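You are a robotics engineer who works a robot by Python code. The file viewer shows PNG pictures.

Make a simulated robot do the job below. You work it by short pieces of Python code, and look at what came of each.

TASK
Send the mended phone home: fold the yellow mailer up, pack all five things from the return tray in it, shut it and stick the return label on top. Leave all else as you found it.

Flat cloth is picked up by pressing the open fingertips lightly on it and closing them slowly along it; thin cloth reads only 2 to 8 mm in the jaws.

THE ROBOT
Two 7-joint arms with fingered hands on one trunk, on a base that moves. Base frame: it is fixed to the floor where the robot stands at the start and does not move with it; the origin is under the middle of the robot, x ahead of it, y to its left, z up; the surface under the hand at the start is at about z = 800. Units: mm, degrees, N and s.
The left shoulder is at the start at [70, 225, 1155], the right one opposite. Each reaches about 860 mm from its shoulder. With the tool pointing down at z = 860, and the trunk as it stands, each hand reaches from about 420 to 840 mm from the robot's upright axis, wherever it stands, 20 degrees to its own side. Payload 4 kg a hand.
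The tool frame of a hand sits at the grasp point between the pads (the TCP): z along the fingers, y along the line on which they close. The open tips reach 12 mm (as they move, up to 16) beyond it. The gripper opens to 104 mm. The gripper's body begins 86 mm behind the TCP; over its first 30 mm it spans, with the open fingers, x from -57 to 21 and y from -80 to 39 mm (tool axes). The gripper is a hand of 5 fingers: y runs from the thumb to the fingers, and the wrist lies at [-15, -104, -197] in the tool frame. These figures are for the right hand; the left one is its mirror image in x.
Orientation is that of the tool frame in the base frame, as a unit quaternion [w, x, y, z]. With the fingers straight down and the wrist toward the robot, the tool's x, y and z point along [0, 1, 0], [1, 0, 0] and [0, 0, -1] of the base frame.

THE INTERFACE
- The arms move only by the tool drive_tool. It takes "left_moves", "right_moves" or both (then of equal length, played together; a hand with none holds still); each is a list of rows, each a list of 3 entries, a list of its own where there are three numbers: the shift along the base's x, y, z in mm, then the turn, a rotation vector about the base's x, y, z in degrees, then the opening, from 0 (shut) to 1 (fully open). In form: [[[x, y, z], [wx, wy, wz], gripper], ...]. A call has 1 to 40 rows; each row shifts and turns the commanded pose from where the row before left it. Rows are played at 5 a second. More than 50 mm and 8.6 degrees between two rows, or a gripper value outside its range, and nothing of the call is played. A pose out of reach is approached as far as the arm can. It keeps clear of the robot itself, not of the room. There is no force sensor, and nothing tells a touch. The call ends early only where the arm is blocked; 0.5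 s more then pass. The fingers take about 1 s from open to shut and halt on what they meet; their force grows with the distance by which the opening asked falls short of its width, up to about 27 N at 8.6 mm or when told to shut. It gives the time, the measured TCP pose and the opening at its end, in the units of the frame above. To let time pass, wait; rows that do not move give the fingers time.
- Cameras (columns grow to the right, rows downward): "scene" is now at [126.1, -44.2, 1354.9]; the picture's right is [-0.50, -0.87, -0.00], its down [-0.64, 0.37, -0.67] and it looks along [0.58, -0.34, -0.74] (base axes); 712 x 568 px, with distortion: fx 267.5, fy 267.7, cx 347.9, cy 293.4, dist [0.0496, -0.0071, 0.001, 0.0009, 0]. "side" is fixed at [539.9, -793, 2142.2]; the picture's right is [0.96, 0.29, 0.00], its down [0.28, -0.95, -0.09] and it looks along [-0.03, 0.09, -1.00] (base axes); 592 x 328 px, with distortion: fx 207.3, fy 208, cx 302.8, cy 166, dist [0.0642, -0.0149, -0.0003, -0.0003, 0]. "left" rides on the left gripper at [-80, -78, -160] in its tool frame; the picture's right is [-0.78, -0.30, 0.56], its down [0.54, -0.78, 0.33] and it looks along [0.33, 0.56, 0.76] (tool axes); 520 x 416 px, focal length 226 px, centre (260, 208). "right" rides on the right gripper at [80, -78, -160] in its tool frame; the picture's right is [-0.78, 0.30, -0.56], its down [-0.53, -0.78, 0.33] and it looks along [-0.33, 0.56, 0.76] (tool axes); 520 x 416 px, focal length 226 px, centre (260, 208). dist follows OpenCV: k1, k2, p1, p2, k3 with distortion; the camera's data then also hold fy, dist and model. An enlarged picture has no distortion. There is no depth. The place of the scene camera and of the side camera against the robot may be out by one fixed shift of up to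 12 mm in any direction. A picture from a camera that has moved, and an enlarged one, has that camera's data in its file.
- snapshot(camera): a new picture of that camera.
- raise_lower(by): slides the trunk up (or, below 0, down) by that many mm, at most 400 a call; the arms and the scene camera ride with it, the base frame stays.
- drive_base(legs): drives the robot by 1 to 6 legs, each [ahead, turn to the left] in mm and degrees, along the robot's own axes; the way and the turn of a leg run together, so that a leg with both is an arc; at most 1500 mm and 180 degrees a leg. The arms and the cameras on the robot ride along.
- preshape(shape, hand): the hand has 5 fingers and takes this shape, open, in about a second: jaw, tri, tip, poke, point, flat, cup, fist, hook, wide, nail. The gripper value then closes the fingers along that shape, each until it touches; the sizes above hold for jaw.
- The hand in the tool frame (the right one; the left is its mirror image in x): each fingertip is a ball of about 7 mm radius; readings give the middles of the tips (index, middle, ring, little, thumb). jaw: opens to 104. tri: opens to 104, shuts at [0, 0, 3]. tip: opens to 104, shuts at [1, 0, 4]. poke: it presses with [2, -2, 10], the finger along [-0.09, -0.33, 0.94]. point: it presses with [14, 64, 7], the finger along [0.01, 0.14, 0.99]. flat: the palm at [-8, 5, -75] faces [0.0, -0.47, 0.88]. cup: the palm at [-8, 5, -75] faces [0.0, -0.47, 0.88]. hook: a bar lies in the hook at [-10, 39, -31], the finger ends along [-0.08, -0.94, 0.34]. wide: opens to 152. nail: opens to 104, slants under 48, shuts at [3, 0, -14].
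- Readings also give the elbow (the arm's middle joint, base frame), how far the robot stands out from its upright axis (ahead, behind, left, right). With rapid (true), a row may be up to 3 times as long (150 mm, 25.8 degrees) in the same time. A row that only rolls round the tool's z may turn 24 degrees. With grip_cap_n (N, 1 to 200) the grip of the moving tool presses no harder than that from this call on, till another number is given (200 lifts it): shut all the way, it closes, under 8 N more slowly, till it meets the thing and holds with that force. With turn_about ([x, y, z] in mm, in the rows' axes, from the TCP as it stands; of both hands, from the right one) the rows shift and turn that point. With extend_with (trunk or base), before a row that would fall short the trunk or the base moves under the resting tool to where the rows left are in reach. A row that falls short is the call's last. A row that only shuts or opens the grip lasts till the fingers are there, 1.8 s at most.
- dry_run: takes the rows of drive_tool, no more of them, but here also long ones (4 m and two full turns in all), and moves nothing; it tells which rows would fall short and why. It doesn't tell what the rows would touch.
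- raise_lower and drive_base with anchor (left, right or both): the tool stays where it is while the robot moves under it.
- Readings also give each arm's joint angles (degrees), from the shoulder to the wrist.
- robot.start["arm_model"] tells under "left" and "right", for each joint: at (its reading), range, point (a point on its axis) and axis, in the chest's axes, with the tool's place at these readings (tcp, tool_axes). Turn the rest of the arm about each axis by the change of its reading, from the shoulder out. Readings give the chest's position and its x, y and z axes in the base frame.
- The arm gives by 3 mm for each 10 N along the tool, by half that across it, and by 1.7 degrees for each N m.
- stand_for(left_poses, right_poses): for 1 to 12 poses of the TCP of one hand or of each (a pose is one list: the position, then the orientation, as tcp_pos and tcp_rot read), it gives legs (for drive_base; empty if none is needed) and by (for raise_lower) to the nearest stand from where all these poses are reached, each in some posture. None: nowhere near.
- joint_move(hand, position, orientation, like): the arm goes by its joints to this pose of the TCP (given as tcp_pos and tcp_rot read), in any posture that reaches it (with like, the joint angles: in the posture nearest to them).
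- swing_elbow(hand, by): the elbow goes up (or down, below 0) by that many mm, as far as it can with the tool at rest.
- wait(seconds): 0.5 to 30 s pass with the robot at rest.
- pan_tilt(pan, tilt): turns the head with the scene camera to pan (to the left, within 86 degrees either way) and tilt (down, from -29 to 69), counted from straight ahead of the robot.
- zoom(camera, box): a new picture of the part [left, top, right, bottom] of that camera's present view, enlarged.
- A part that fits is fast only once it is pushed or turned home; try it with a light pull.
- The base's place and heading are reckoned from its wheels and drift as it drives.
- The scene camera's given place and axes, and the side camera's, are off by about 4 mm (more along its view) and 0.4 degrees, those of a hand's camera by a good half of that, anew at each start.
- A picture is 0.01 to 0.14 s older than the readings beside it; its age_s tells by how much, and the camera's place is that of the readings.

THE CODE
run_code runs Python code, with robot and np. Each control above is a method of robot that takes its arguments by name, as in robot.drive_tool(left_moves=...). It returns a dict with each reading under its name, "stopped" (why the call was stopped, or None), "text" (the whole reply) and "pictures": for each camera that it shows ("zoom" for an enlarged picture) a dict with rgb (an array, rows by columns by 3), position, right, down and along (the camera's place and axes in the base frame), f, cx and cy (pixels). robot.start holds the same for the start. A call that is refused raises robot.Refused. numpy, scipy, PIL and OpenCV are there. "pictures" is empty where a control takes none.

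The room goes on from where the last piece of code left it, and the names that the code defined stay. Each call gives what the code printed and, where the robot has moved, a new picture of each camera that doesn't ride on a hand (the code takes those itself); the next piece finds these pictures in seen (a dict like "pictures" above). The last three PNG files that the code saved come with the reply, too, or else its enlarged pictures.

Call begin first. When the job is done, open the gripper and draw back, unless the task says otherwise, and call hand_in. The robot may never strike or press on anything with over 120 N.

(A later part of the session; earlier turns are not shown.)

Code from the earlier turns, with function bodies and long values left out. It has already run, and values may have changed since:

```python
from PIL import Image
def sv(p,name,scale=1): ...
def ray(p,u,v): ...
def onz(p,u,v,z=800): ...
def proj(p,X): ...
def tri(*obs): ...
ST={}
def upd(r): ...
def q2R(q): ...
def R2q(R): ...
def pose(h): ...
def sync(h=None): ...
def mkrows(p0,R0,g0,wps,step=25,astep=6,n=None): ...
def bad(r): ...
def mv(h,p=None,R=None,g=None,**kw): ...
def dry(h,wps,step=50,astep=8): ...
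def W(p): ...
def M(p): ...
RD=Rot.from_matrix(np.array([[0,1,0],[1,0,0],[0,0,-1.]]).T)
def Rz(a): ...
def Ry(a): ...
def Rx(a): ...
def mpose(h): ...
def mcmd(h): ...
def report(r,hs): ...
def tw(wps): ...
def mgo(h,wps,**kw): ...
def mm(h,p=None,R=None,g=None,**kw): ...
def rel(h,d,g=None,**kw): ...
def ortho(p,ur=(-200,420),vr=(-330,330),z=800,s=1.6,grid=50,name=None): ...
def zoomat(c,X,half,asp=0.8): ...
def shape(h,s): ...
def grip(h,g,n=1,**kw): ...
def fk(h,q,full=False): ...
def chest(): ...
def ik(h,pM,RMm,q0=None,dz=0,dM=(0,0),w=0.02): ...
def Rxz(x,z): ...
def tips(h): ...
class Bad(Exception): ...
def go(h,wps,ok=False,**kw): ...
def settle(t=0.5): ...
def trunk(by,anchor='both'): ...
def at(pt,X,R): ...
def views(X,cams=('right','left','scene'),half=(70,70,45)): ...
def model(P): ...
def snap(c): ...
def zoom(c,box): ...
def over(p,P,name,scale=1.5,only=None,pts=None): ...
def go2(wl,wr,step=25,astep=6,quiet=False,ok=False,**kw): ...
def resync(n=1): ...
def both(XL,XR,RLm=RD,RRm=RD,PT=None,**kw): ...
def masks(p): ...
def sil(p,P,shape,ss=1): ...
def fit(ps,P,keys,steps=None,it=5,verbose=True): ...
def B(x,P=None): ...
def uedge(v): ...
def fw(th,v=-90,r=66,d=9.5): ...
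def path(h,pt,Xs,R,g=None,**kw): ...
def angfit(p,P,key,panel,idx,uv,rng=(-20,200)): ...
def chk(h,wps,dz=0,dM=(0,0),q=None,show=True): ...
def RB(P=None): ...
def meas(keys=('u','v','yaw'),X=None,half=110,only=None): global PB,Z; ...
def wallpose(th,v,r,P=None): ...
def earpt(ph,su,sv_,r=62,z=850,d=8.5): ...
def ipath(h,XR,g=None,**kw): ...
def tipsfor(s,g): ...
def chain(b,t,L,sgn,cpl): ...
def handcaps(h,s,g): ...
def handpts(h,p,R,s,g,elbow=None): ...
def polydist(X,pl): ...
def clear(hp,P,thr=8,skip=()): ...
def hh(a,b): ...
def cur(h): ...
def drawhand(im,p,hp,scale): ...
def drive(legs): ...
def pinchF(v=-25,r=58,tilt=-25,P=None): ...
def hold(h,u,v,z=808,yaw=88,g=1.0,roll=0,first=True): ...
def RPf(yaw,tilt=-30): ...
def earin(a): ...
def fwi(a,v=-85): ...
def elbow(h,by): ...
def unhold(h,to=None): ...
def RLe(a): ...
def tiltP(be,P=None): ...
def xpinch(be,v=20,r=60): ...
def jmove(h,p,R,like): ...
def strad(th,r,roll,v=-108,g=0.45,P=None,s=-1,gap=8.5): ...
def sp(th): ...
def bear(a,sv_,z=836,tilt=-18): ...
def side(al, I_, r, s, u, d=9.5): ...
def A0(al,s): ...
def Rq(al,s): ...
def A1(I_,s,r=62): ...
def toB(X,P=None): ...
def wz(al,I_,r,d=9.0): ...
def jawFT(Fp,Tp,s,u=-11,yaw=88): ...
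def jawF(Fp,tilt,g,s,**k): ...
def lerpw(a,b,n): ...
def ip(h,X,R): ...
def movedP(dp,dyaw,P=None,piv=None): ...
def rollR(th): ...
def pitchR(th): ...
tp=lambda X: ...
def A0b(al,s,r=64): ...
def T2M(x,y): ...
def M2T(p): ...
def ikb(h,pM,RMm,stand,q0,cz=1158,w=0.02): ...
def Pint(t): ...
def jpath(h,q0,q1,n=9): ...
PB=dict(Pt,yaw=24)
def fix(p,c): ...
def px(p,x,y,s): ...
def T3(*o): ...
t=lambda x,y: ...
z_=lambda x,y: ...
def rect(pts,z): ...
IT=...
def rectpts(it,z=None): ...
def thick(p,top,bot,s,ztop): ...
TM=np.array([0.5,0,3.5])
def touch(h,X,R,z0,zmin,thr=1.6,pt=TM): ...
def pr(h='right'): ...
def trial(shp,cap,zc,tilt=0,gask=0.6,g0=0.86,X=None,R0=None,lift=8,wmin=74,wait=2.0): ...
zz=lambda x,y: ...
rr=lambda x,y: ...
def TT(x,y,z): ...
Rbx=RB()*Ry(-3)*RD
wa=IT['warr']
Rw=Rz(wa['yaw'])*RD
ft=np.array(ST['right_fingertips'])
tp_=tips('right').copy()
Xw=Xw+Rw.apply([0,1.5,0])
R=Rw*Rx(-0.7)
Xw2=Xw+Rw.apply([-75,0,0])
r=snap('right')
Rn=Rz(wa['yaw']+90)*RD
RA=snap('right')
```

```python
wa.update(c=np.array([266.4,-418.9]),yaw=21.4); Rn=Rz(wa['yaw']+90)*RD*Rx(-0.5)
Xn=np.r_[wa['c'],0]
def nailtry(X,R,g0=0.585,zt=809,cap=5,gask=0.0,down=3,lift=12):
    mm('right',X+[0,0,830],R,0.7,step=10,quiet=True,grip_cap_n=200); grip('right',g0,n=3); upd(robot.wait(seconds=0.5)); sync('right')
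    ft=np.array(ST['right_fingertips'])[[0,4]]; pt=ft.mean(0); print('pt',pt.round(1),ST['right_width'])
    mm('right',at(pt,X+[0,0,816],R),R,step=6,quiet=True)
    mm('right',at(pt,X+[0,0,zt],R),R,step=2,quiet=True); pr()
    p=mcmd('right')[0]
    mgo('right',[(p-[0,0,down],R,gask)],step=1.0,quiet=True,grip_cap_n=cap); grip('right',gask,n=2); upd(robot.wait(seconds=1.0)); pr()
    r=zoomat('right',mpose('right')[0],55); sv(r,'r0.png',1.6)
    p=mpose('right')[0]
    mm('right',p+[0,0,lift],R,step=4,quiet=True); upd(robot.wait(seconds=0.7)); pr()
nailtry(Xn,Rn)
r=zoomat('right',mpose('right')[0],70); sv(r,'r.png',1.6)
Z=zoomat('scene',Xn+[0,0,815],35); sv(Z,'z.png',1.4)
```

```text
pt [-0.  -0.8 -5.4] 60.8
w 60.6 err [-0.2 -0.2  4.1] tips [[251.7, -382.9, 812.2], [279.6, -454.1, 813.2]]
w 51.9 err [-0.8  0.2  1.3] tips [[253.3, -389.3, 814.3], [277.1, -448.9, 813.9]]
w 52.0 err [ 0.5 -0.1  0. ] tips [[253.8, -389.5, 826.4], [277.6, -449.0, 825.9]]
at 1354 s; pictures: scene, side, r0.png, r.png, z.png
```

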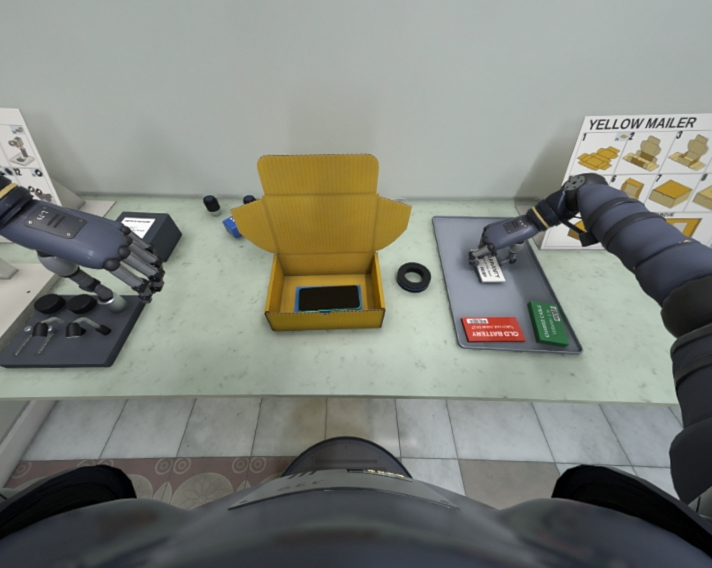

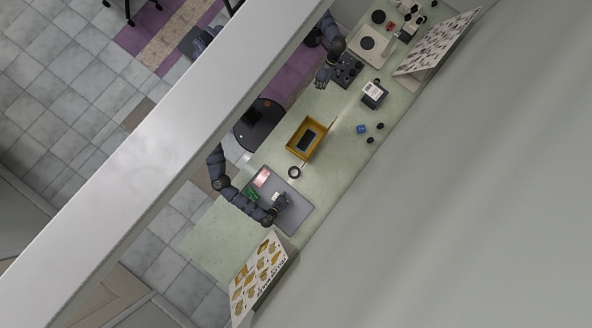

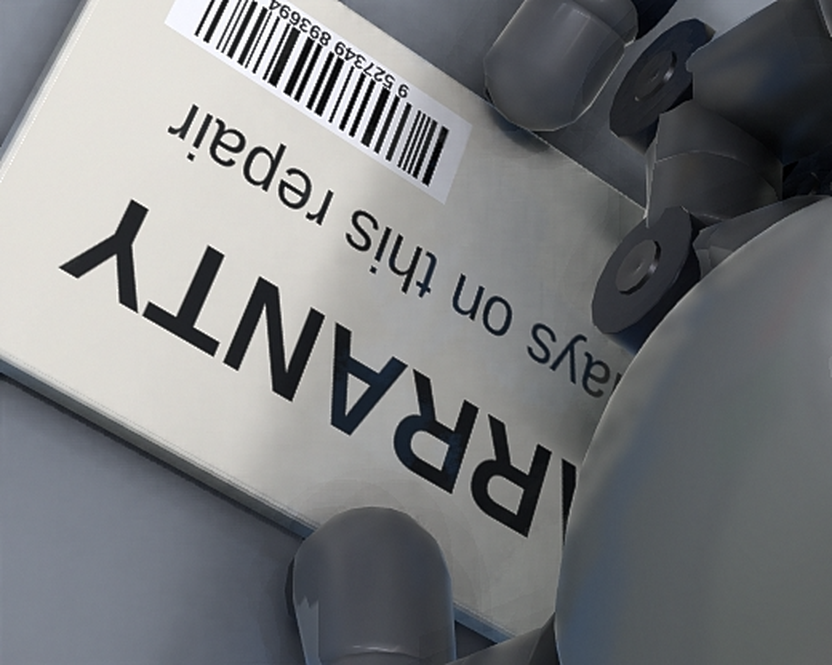

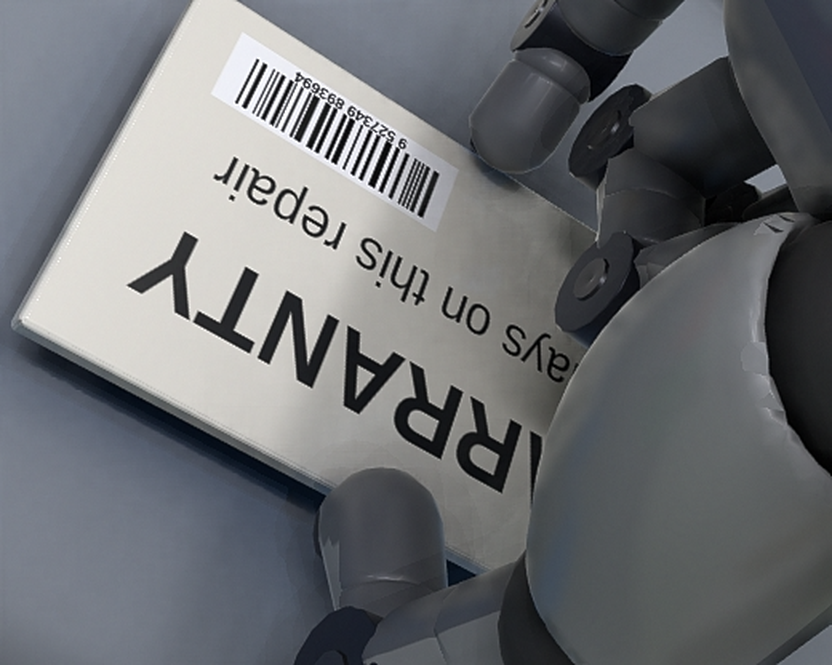

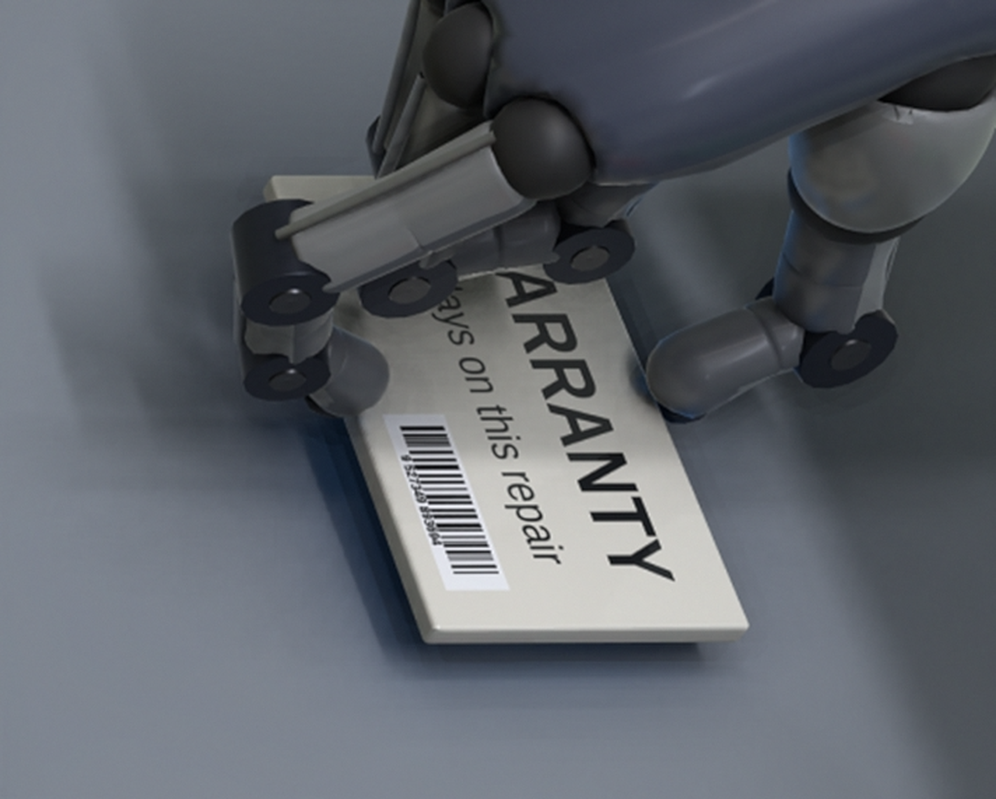

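```python
ptn=np.array(ST['right_fingertips'])[[0,4]].mean(0); print(ptn)
p0=mcmd('right')[0]
way=[(np.r_[p0[:2]-[50,15],842],Rz(105)*RD,0.0),(TT(20,-440,865),Rz(70)*RD,0.0),(TT(-5,-350,900),Rz(38)*Ry(-3)*RD,0.0),(TT(0,-200,900),Rbx,0.0),(B([-3,0,900]),Rbx,0.0)]
mgo('right',way[:2],step=8,astep=2.5); pr()
assert ST['right_width']>48
mgo('right',way[2:],step=8,astep=2.5); pr()
Rr=snap('right'); over(Rr,PB,'r.png',1.7,only=['F','base','B','L'])
```

```text
[  0.5   -1.05 -12.15]
right pM [ 159.  -410.1  864.2] err [-0.3  0.6 -0.8] rerr [ 0.2  0.3 -0.3] w 52.0 j [ 57  77 -68 107  98 -49 -29]
w 52.0 err [-0.3  0.6 -0.8] tips [[168.8, -380.7, 876.4], [147.6, -441.1, 876.4]]
right pM [ 35.3 -67.9 900.1] err [-0.2  0.7  0.1] rerr [ 0.1  0.2 -0.1] w 51.9 j [  65   12  -77  112   29 -102   82]
w 51.9 err [-0.2  0.7  0.1] tips [[63.2, -56.0, 913.7], [3.9, -79.0, 909.1]]
at 1369 s; pictures: scene, side, r.png
```

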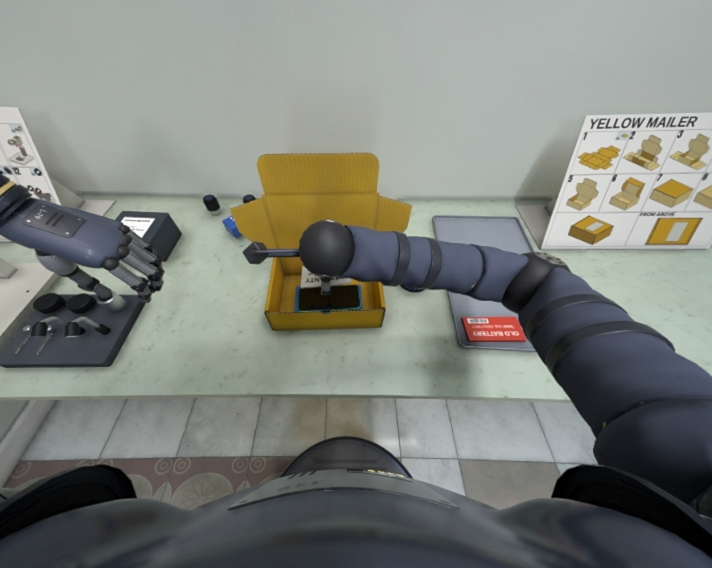

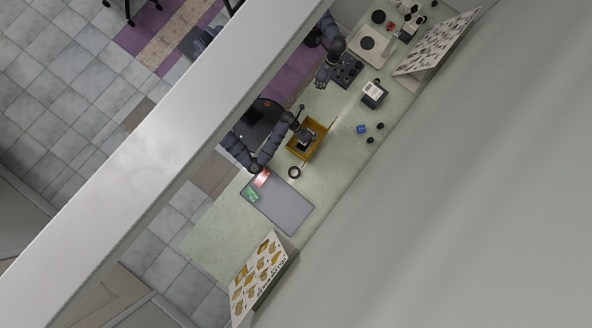

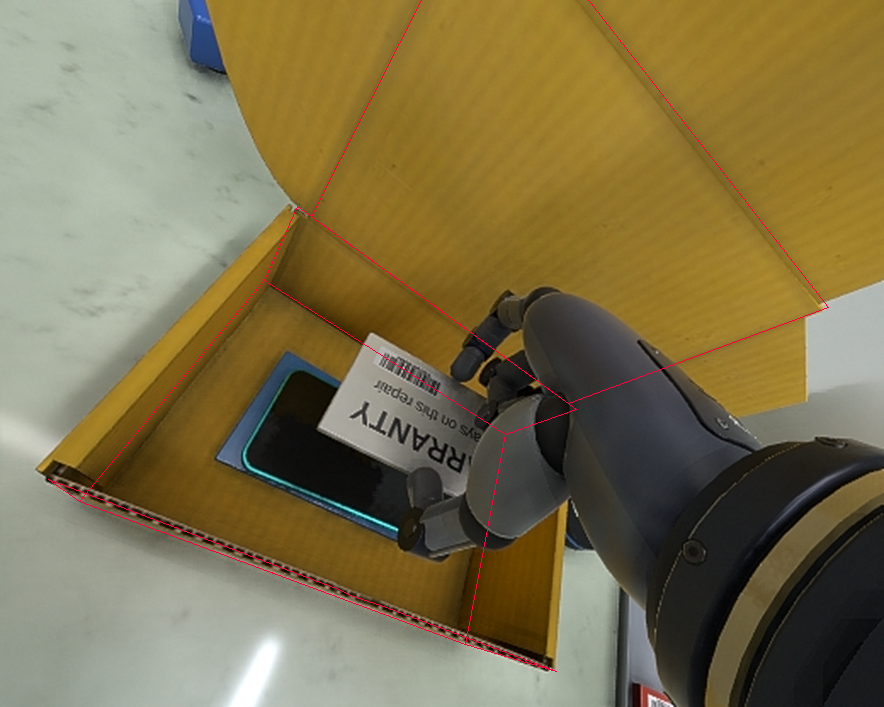

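```python
Rp=RB()*RD
mgo('right',[(B([0,0,850]),Rp,0.0),(B([0,0,822]),Rp,0.0)],step=8,astep=2,quiet=True)
mm('right',B([0,0,815]),Rp,step=2.5,quiet=True); pr()
mgo('right',[(B([0,0,818]),Rp,0.55),(B([0,0,824]),Rp,0.62),(B([0,0,830]),Rp,0.68)],step=3,quiet=True); pr()
mm('right',B([-3,0,905]),Rbx,step=15,quiet=True)
ba=IT['batt']; Rba=Rz(ba['yaw'])*RD
mgo('right',[(TT(0,-200,908),Rbx,0.68),(TT(-5,-350,908),Rz(22)*Ry(-3)*RD,0.68),(np.r_[ba['c'],875]+Rba.apply([-20,0,0]),Rba,0.68)],step=25,astep=6)
shape('right','tri'); grip('right',0.66,n=3)
upd(robot.wait(seconds=0.5)); sync('right')
Z=zoomat('scene',B([0,0,860]),100); over(Z,PB,'z.png',1.3,only=['F','base','B','L'])
RA=snap('right'); over(RA,None,'r2.png',2,pts=rectpts(ba))
ortho(RA,(-10,170),(-540,-340),812,4.5,grid=20,name='o.png')
```

```text
w 51.5 err [ 0.8 -0.2  2.2] tips [[67.5, -55.5, 829.4], [9.0, -79.2, 828.8]]
w 71.0 err [-0.7 -0.2  1.9] tips [[76.7, -51.9, 829.1], [-2.5, -83.4, 829.9]]
right pM [  88.8 -457.7  875.6] err [-1.3 -0.1  0.6] rerr [ 0.5  0.1 -0.2] w 71.1 j [ 49  94 -68 136  46 -52  59]
at 1383 s; pictures: scene, side, z.png, r2.png, o.png
```

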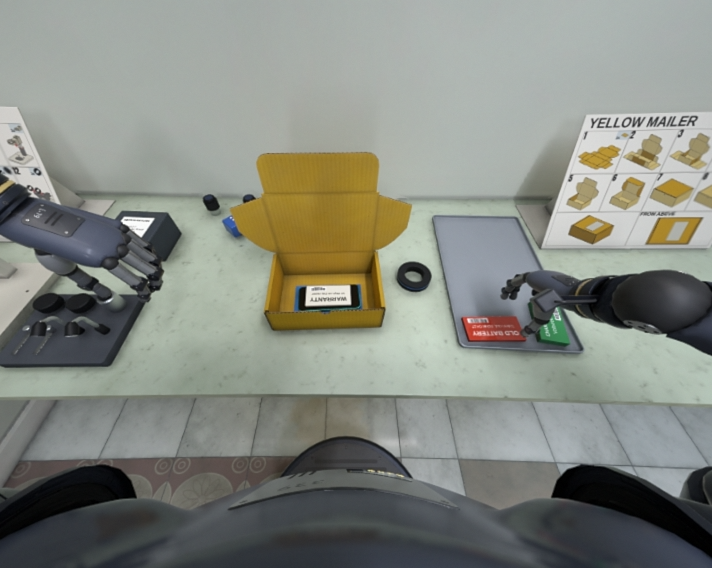

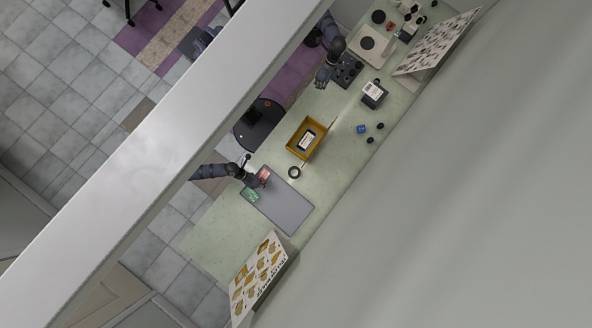

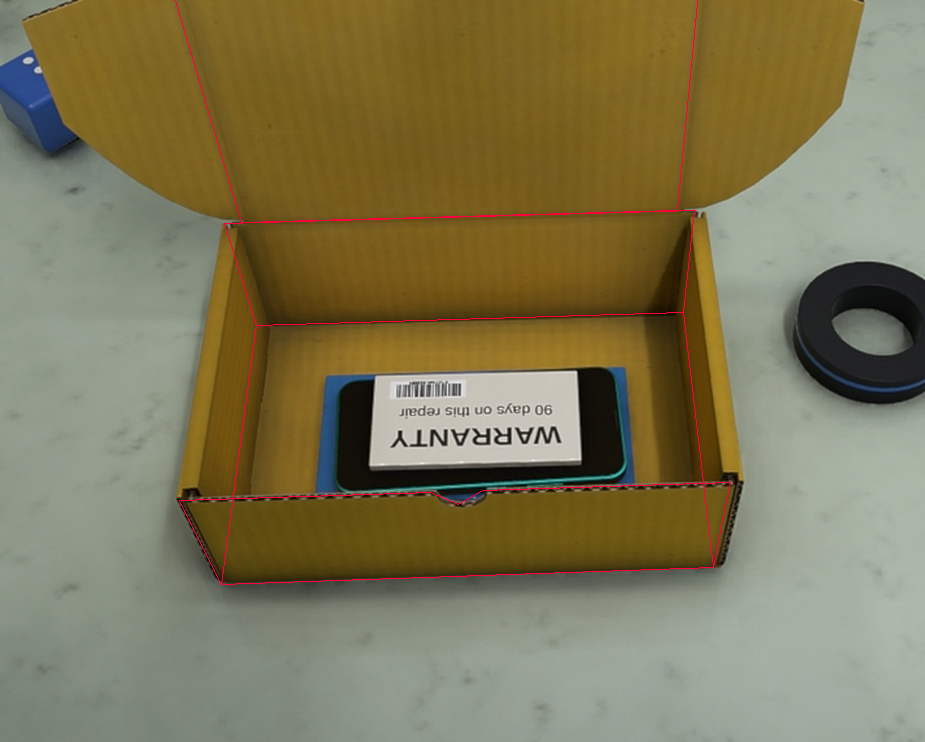

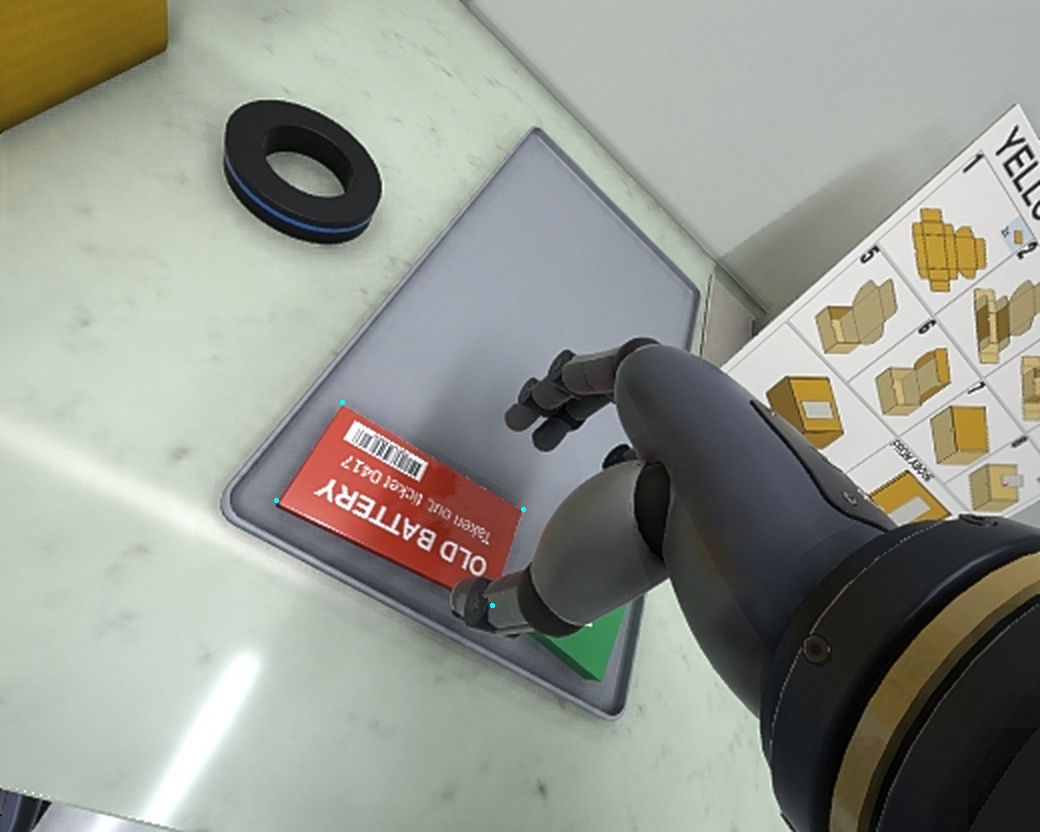

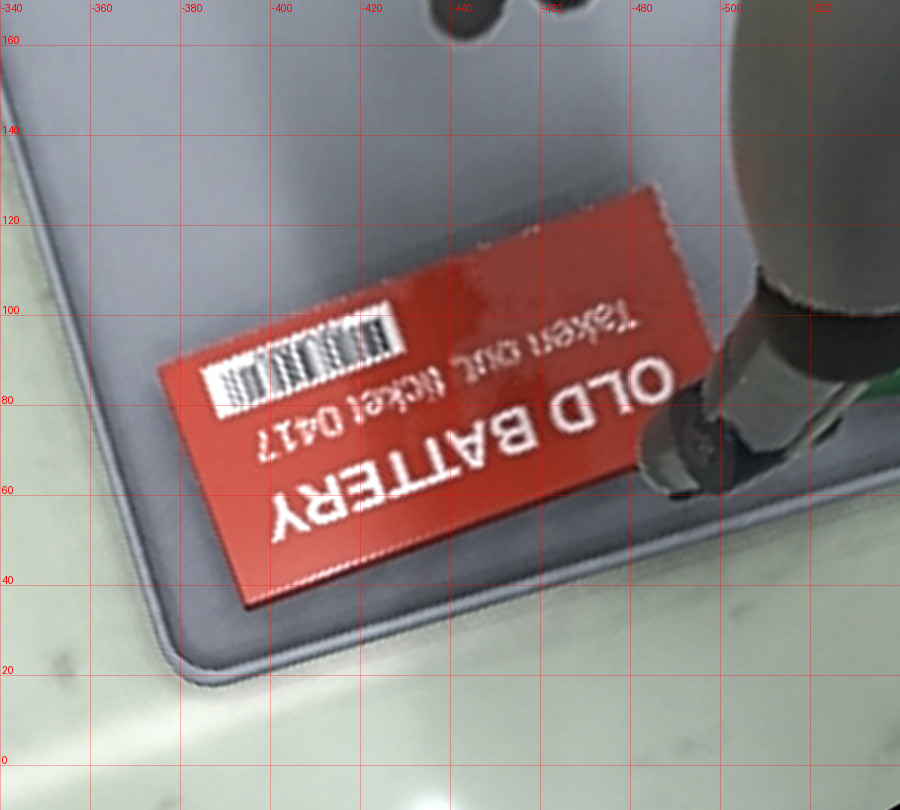

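```python
ba.update(c=np.array([82.5,-440.0]),yaw=20.3); Rba=Rz(ba['yaw'])*RD
elbow('right',-110)
Xb=np.r_[ba['c'],0]+Rba.apply([0,2.0,0])
mm('right',at(TM,Xb+[0,0,845],Rba),Rba,0.61,step=15)
ok=trial('tri',7,808.0,-0.7,g0=0.61,X=Xb,R0=Rba,lift=20,wmin=48,gask=0.35)
r0=snap('right')
upd(robot.wait(seconds=4)); pr()
r1=snap('right')
Image.fromarray(np.hstack([r0['rgb'],r1['rgb']]).astype('uint8')).save('r.png')
Z=zoomat('scene',Xb+[0,0,815],60); sv(Z,'z.png',1.4)
```

```text
right elbow [-158.97 -770.43 1126.7 ] [ 103.   94. -119.  137.   48.  -55.   55.]
right pM [  84.3 -442.6  849.4] err [-0.3 -2.8  0.9] rerr [-0.1  0.  -0.1] w 63.3 j [  98   89 -122  136   37  -53   65]
-- tri 7 808.0 -0.7
w 63.7 err [-0.3  1.4  3.9] tips [[116.4, -416.2, 811.5], [47.3, -452.1, 812.1]]
w 52.4 err [-1.1  1.2  3.7] tips [[110.1, -418.1, 811.3], [48.5, -452.4, 811.9]]
w 53.4 err [ 0.4  0.4 -1.4] tips [[111.7, -419.0, 826.4], [49.7, -452.6, 825.9]]
w 53.4 err [ 0.4  0.4 -1.4] tips [[111.6, -419.0, 826.4], [49.7, -452.7, 825.9]]
at 1402 s; pictures: scene, side, r.png, z.png
```

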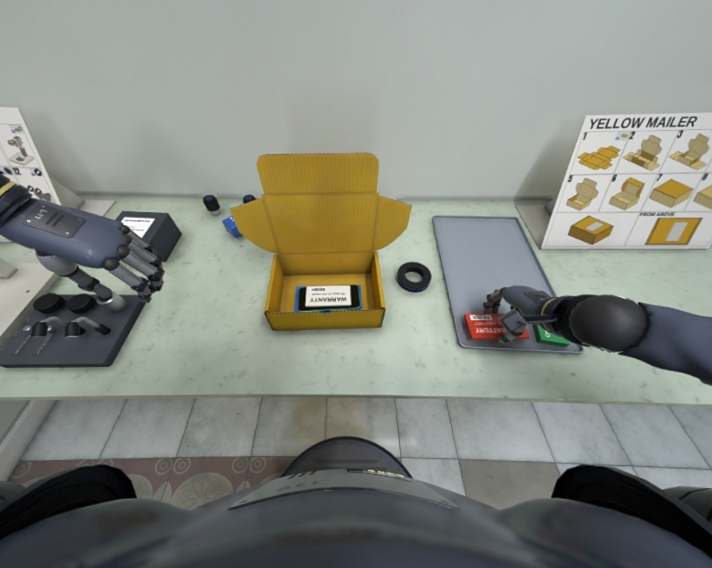

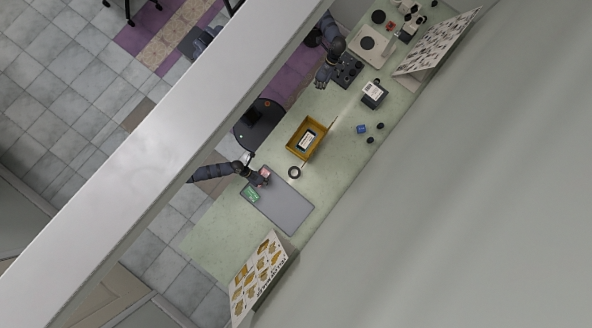

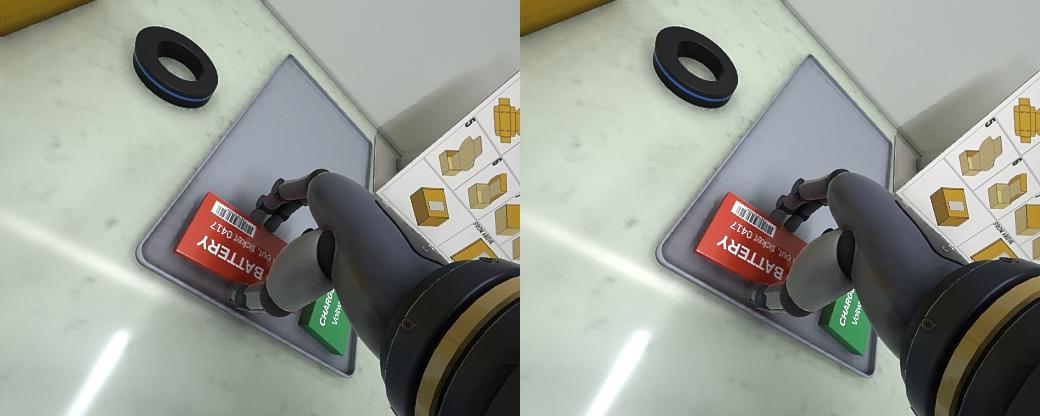

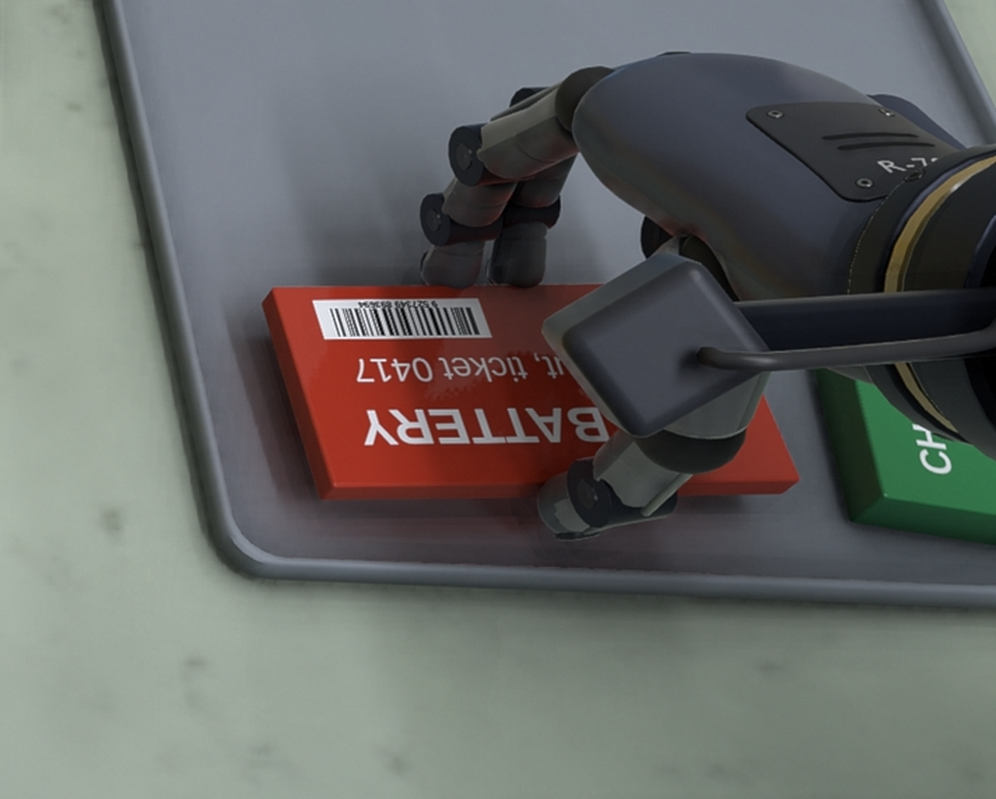

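```python
way=[(TT(0,-430,870),Rba,0.35),(TT(5,-350,908),Rbx,0.35),(TT(0,-200,908),Rbx,0.35),(B([-3,0,908]),Rbx,0.35)]
r=dry('right',tw(way)); assert 'every row is in reach' in r['text']
mgo('right',way[:2],step=8,astep=3); pr()
assert ST['right_width']>48
mgo('right',way[2:],step=10,astep=3); pr()
Rr=snap('right'); over(Rr,PB,'r.png',1.7,only=['F','base','B','L'])
assert ST['right_width']>48
def setdown(X,R,z0,zmin,thr=1.8):
    mgo('right',[(np.r_[X[:2],z0+25],R,None),(np.r_[X[:2],z0],R,None)],step=8,astep=2,quiet=True); upd(robot.wait(seconds=0.5))
    e0=mpose('right')[0][2]-mcmd('right')[0][2]; z=z0
    while z>zmin:
        z-=2; mm('right',np.r_[X[:2],z],R,quiet=True)
        if mpose('right')[0][2]-mcmd('right')[0][2]-e0>thr: break
    print('z',z,'e0',round(e0,1)); pr()
setdown(B([0,0,0]),Rp,842,828)
```

```text
every row is in reach
right fingertips at the last pose, as now bent (base frame): [[516.0, -504.0, 904.0], [510.0, -521.0, 904.0], [468.0, -524.0, 973.0], [463.0, -535.0, 976.0], [447.0, -491.0, 902.0]]
right pM [ 113.8 -327.8  907.2] err [-2.5  2.3 -0.8] rerr [-0.2 -0.  -0.1] w 53.4 j [  98   66 -111  133   43  -65   79]
w 53.4 err [-2.5  2.3 -0.8] tips [[140.3, -306.8, 904.7], [79.0, -341.7, 901.5]]
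right pM [ 34.2 -68.9 907.1] err [-1.3 -0.3 -0.9] rerr [-0.3 -0.1 -0.1] w 53.4 j [  94   12 -102  112   50  -86  103]
w 53.4 err [-1.3 -0.3 -0.9] tips [[60.6, -47.9, 904.6], [-0.6, -82.7, 901.4]]
z 828 e0 2.0
w 52.6 err [-1.  -0.6  4.3] tips [[62.7, -48.7, 828.6], [3.6, -81.7, 828.5]]
at 1420 s; pictures: scene, side, r.png
```

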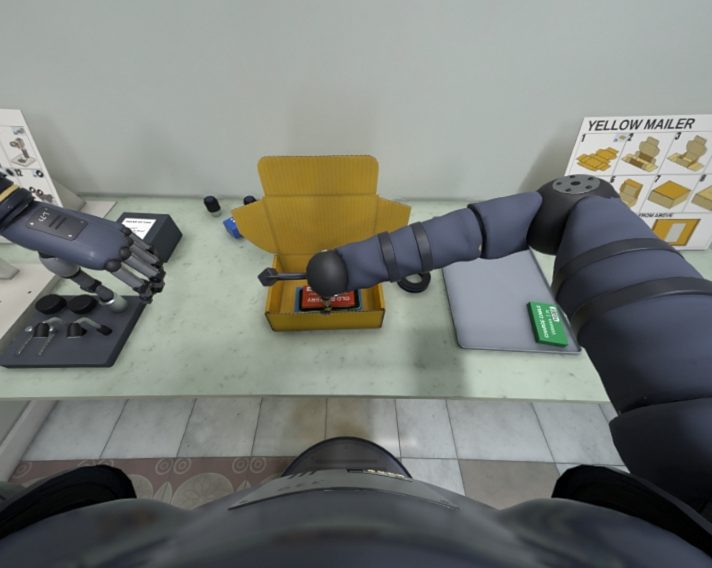

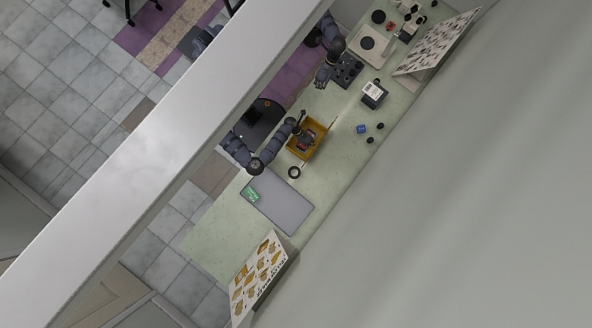

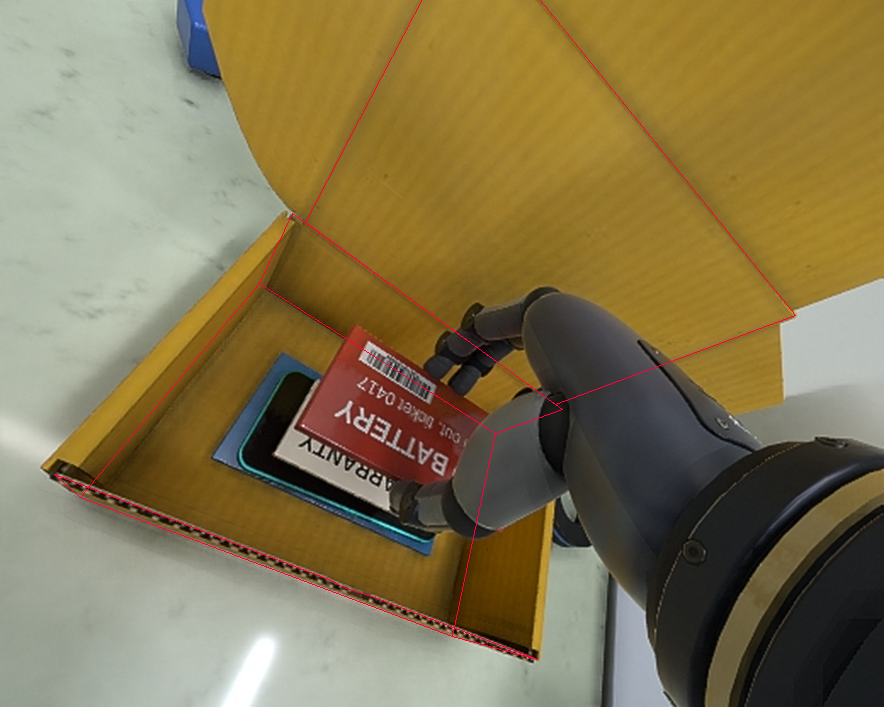

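```python
mgo('right',[(B([0,0,832]),Rp,0.35)],step=3,quiet=True)
grip('right',0.66,n=3)
mm('right',B([-3,0,910]),Rbx,step=15,quiet=True)
ca=IT['cable']; Rca=Rz(ca['yaw']+90)*RD
mgo('right',[(TT(0,-200,910),Rbx,0.66),(TT(10,-350,908),Rz(40)*Ry(-3)*RD,0.66)],step=25,astep=6)
elbow('right',-120)
mgo('right',[(TT(10,-480,890),Rz(80)*RD,0.66),(np.r_[ca['c'],870]+Rca.apply([-20,0,0]),Rca,0.66)],step=25,astep=6)
upd(robot.wait(seconds=0.5)); sync('right')
Z=zoomat('scene',B([0,0,860]),100); over(Z,PB,'z.png',1.3,only=['F','base','B','L'])
RA=snap('right'); over(RA,None,'r2.png',2,pts=rectpts(ca))
ortho(RA,(50,230),(-640,-460),819.5,4.5,grid=20,name='o.png')
```

```text
right pM [ 121.2 -328.7  906.1] err [ 0.  -0.2 -1.9] rerr [-0.1 -0.2 -0. ] w 68.5 j [ 100   71 -112  129   53  -49   52]
right elbow [ -64.73 -704.93 1045.3 ] [ 41.  66. -45. 129.  53. -67.  36.]
right pM [ 154.1 -544.6  872.7] err [-2.2 -0.8  2.7] rerr [ 0.3 -0.   0.1] w 68.5 j [ 34  80 -39  87 119 -78 -82]
at 1432 s; pictures: scene, side, z.png, r2.png, o.png
```

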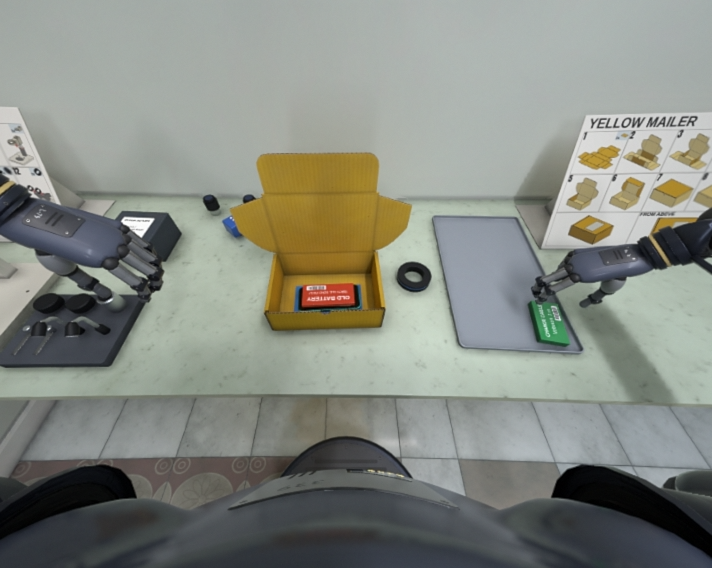

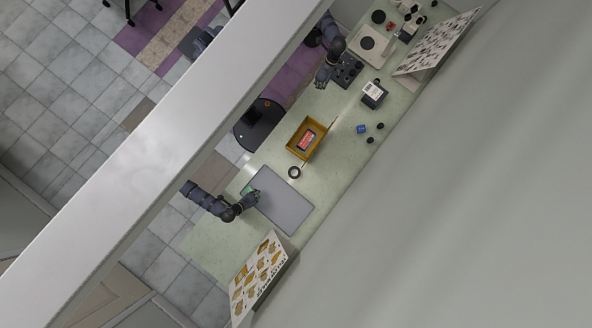

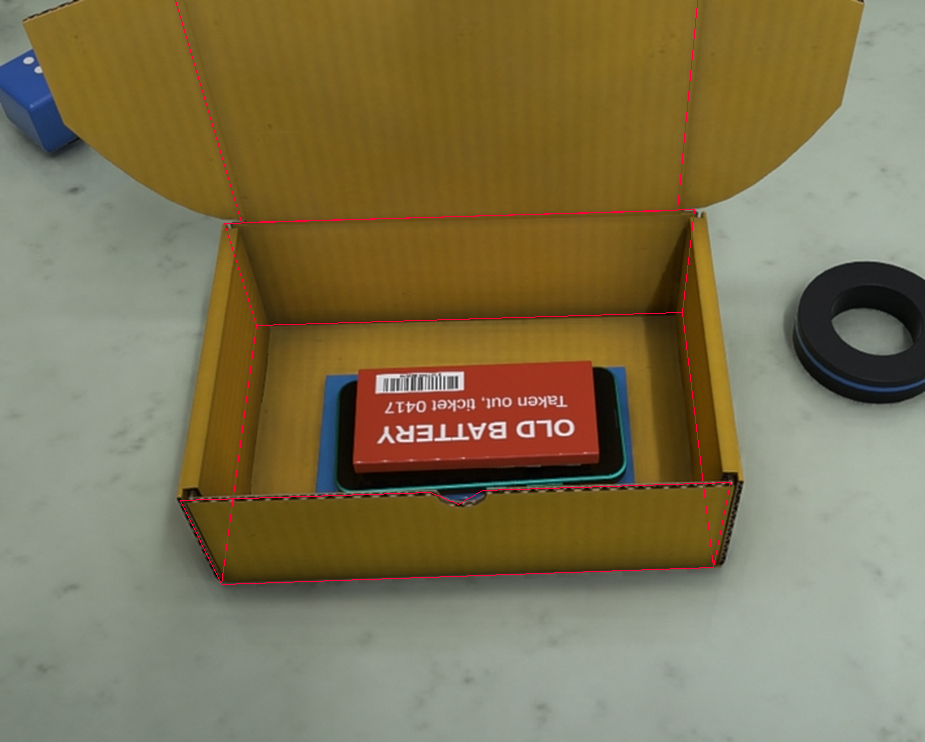

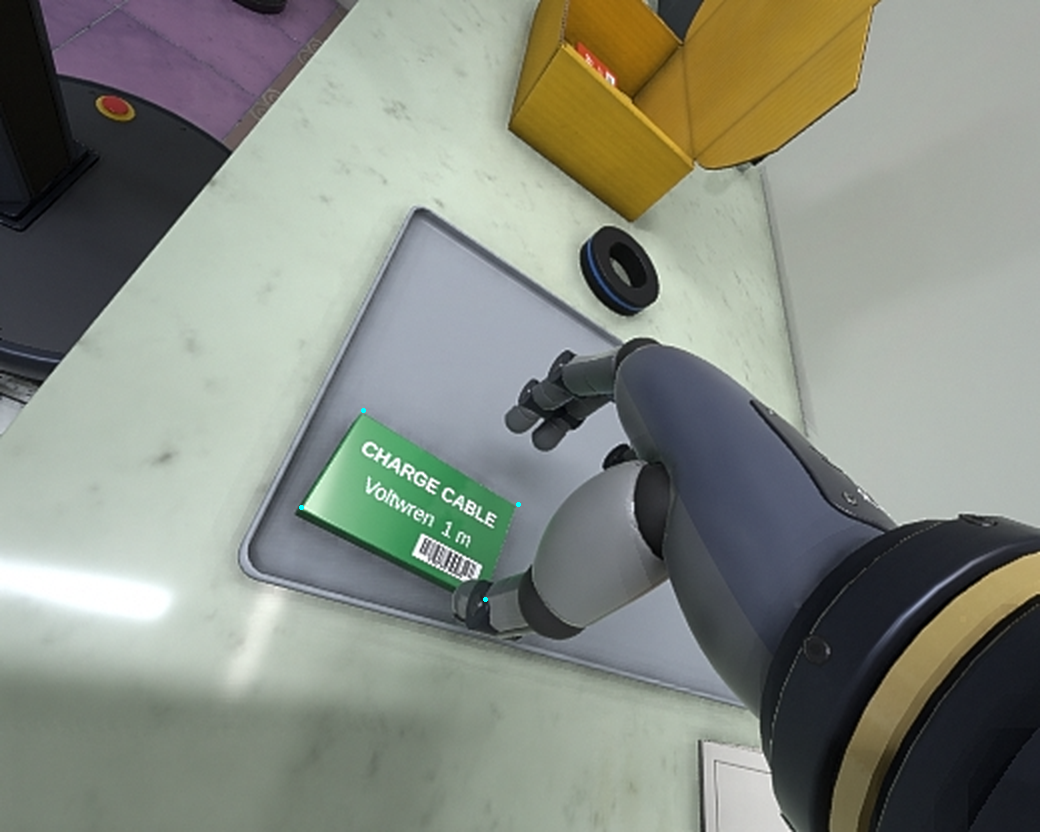

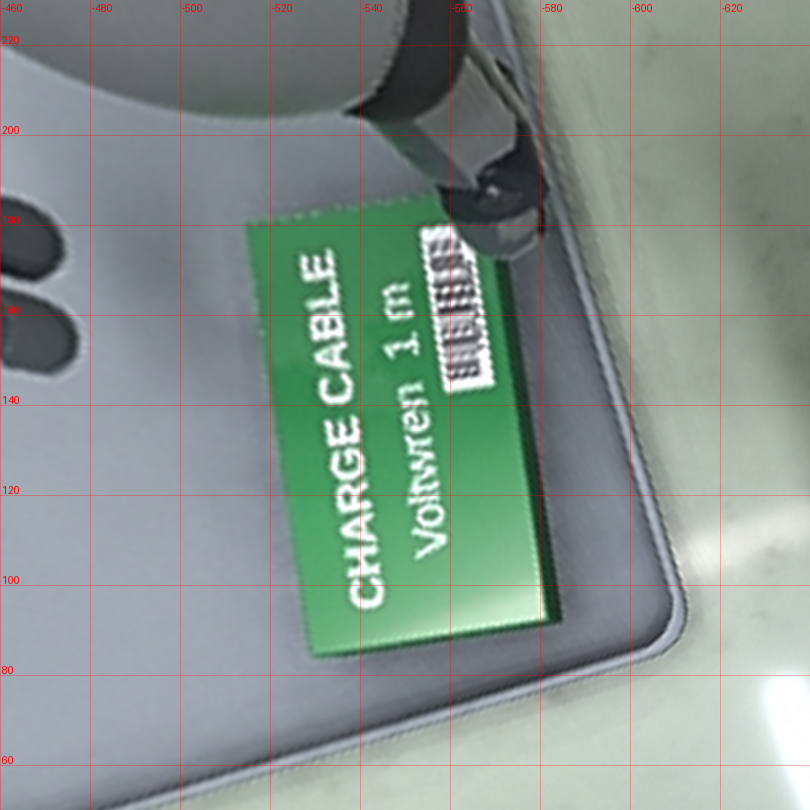

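```python
ca.update(c=np.array([136.4,-548.0]),yaw=8.5); Rca=Rz(ca['yaw']+90)*RD
Xk=np.r_[ca['c'],0]+Rca.apply([0,2.0,0])
mm('right',at(TM,Xk+[0,0,845],Rca),Rca,0.59,step=15,quiet=True)
mm('right',at(TM,Xk+[0,0,832],Rca),Rca,0.59,step=10,quiet=True)
ok=trial('tri',7,812.5,-0.5,g0=0.59,X=Xk,R0=Rca,lift=22,wmin=45,gask=0.33)
assert ok
way=[(TT(10,-490,865),Rz(75)*RD,0.33),(TT(10,-350,912),Rz(38)*Ry(-3)*RD,0.33),(TT(0,-200,912),Rbx,0.33),(B([-3,0,912]),Rbx,0.33)]
r=dry('right',tw(way)); assert 'every row is in reach' in r['text']
mgo('right',way[:2],step=10,astep=3); pr()
assert ST['right_width']>45
mgo('right',way[2:],step=10,astep=3); pr()
Rr=snap('right'); over(Rr,PB,'r.png',1.7,only=['F','base','B','L'])
assert ST['right_width']>45
setdown(B([1,0,0]),Rp,852,836)
```

```text
-- tri 7 812.5 -0.5
w 60.7 err [ 0.9 -0.2  0.7] tips [[123.5, -510.8, 813.2], [143.7, -585.1, 813.4]]
w 50.1 err [ 0.7 -0.7  0.5] tips [[123.4, -519.7, 812.6], [142.4, -582.5, 813.2]]
w 49.7 err [ 2.4 -0.8 -1.3] tips [[125.6, -518.7, 833.4], [144.1, -582.6, 833.2]]
every row is in reach
right fingertips at the last pose, as now bent (base frame): [[515.0, -505.0, 909.0], [510.0, -521.0, 910.0], [468.0, -525.0, 976.0], [464.0, -536.0, 982.0], [450.0, -492.0, 907.0]]
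right pM [ 121.4 -329.   910.3] err [ 0.3 -0.5 -1.7] rerr [-0.  -0.1  0.1] w 49.7 j [ 43  66 -46 129  52 -68  39]
w 49.7 err [ 0.3 -0.5 -1.7] tips [[139.3, -303.5, 908.2], [93.0, -351.1, 905.3]]
right pM [ 36.4 -67.9 910.9] err [ 1.   0.7 -1.1] rerr [-0.1 -0.2  0.3] w 49.7 j [  61   10  -71  112   25 -107   75]
w 49.7 err [ 1.   0.7 -1.1] tips [[60.8, -48.3, 908.8], [3.0, -81.0, 905.8]]
z 840 e0 -0.1
w 49.6 err [ 1.1 -0.1  2.8] tips [[64.6, -47.7, 839.4], [6.7, -80.4, 839.3]]
at 1462 s; pictures: scene, side, r.png
```

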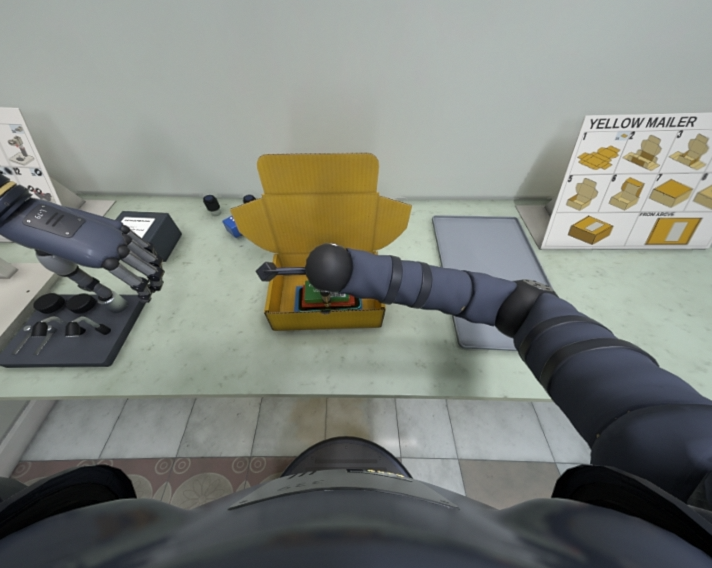

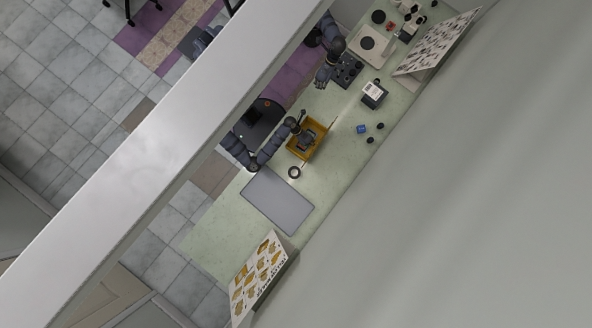

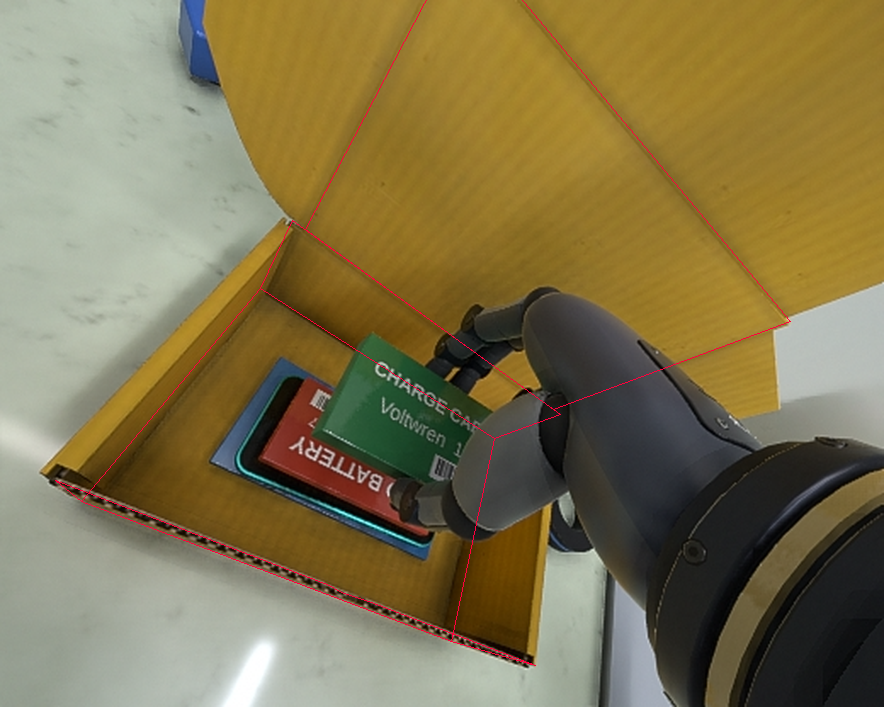

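```python
mgo('right',[(B([1,0,842]),Rp,0.33)],step=3,quiet=True)
grip('right',0.64,n=3)
mm('right',B([-3,0,915]),Rbx,step=15,quiet=True)
mgo('right',[(TT(0,-200,915),Rbx,0.64),(TT(-10,-370,930),Rz(70)*RD,0.64)],step=25,astep=6)
resync()
meas(keys=('u','v','yaw','B','L'),X=B([0,0,900]),half=120)
z=zoom('scene',[100,190,210,290]); sv(z,'z.png',1.3)
```

```text
right pM [ 108.9 -353.9  928.8] err [ 0.4  0.  -1.2] rerr [0.3 0.1 0.1] w 65.1 j [ 60  75 -61 121  89 -57  -9]
left offset [-0.4 -1.4 -0.9]
right offset [ 0.3  0.1 -1.3]
{'u': 39.8, 'v': -69.2, 'yaw': 21.5, 'F': 90, 'FR': 90, 'FL': 90, 'B': 88.5, 'L': 0.5, 'BR': 90, 'SR': 90, 'IR': 180, 'BL': 90, 'roll': 0, 'z': 0, 'pitch': 0, 'SL': 90, 'IL': 180} cost 2385
at 1469 s; pictures: scene, side, a.png, z.png
```

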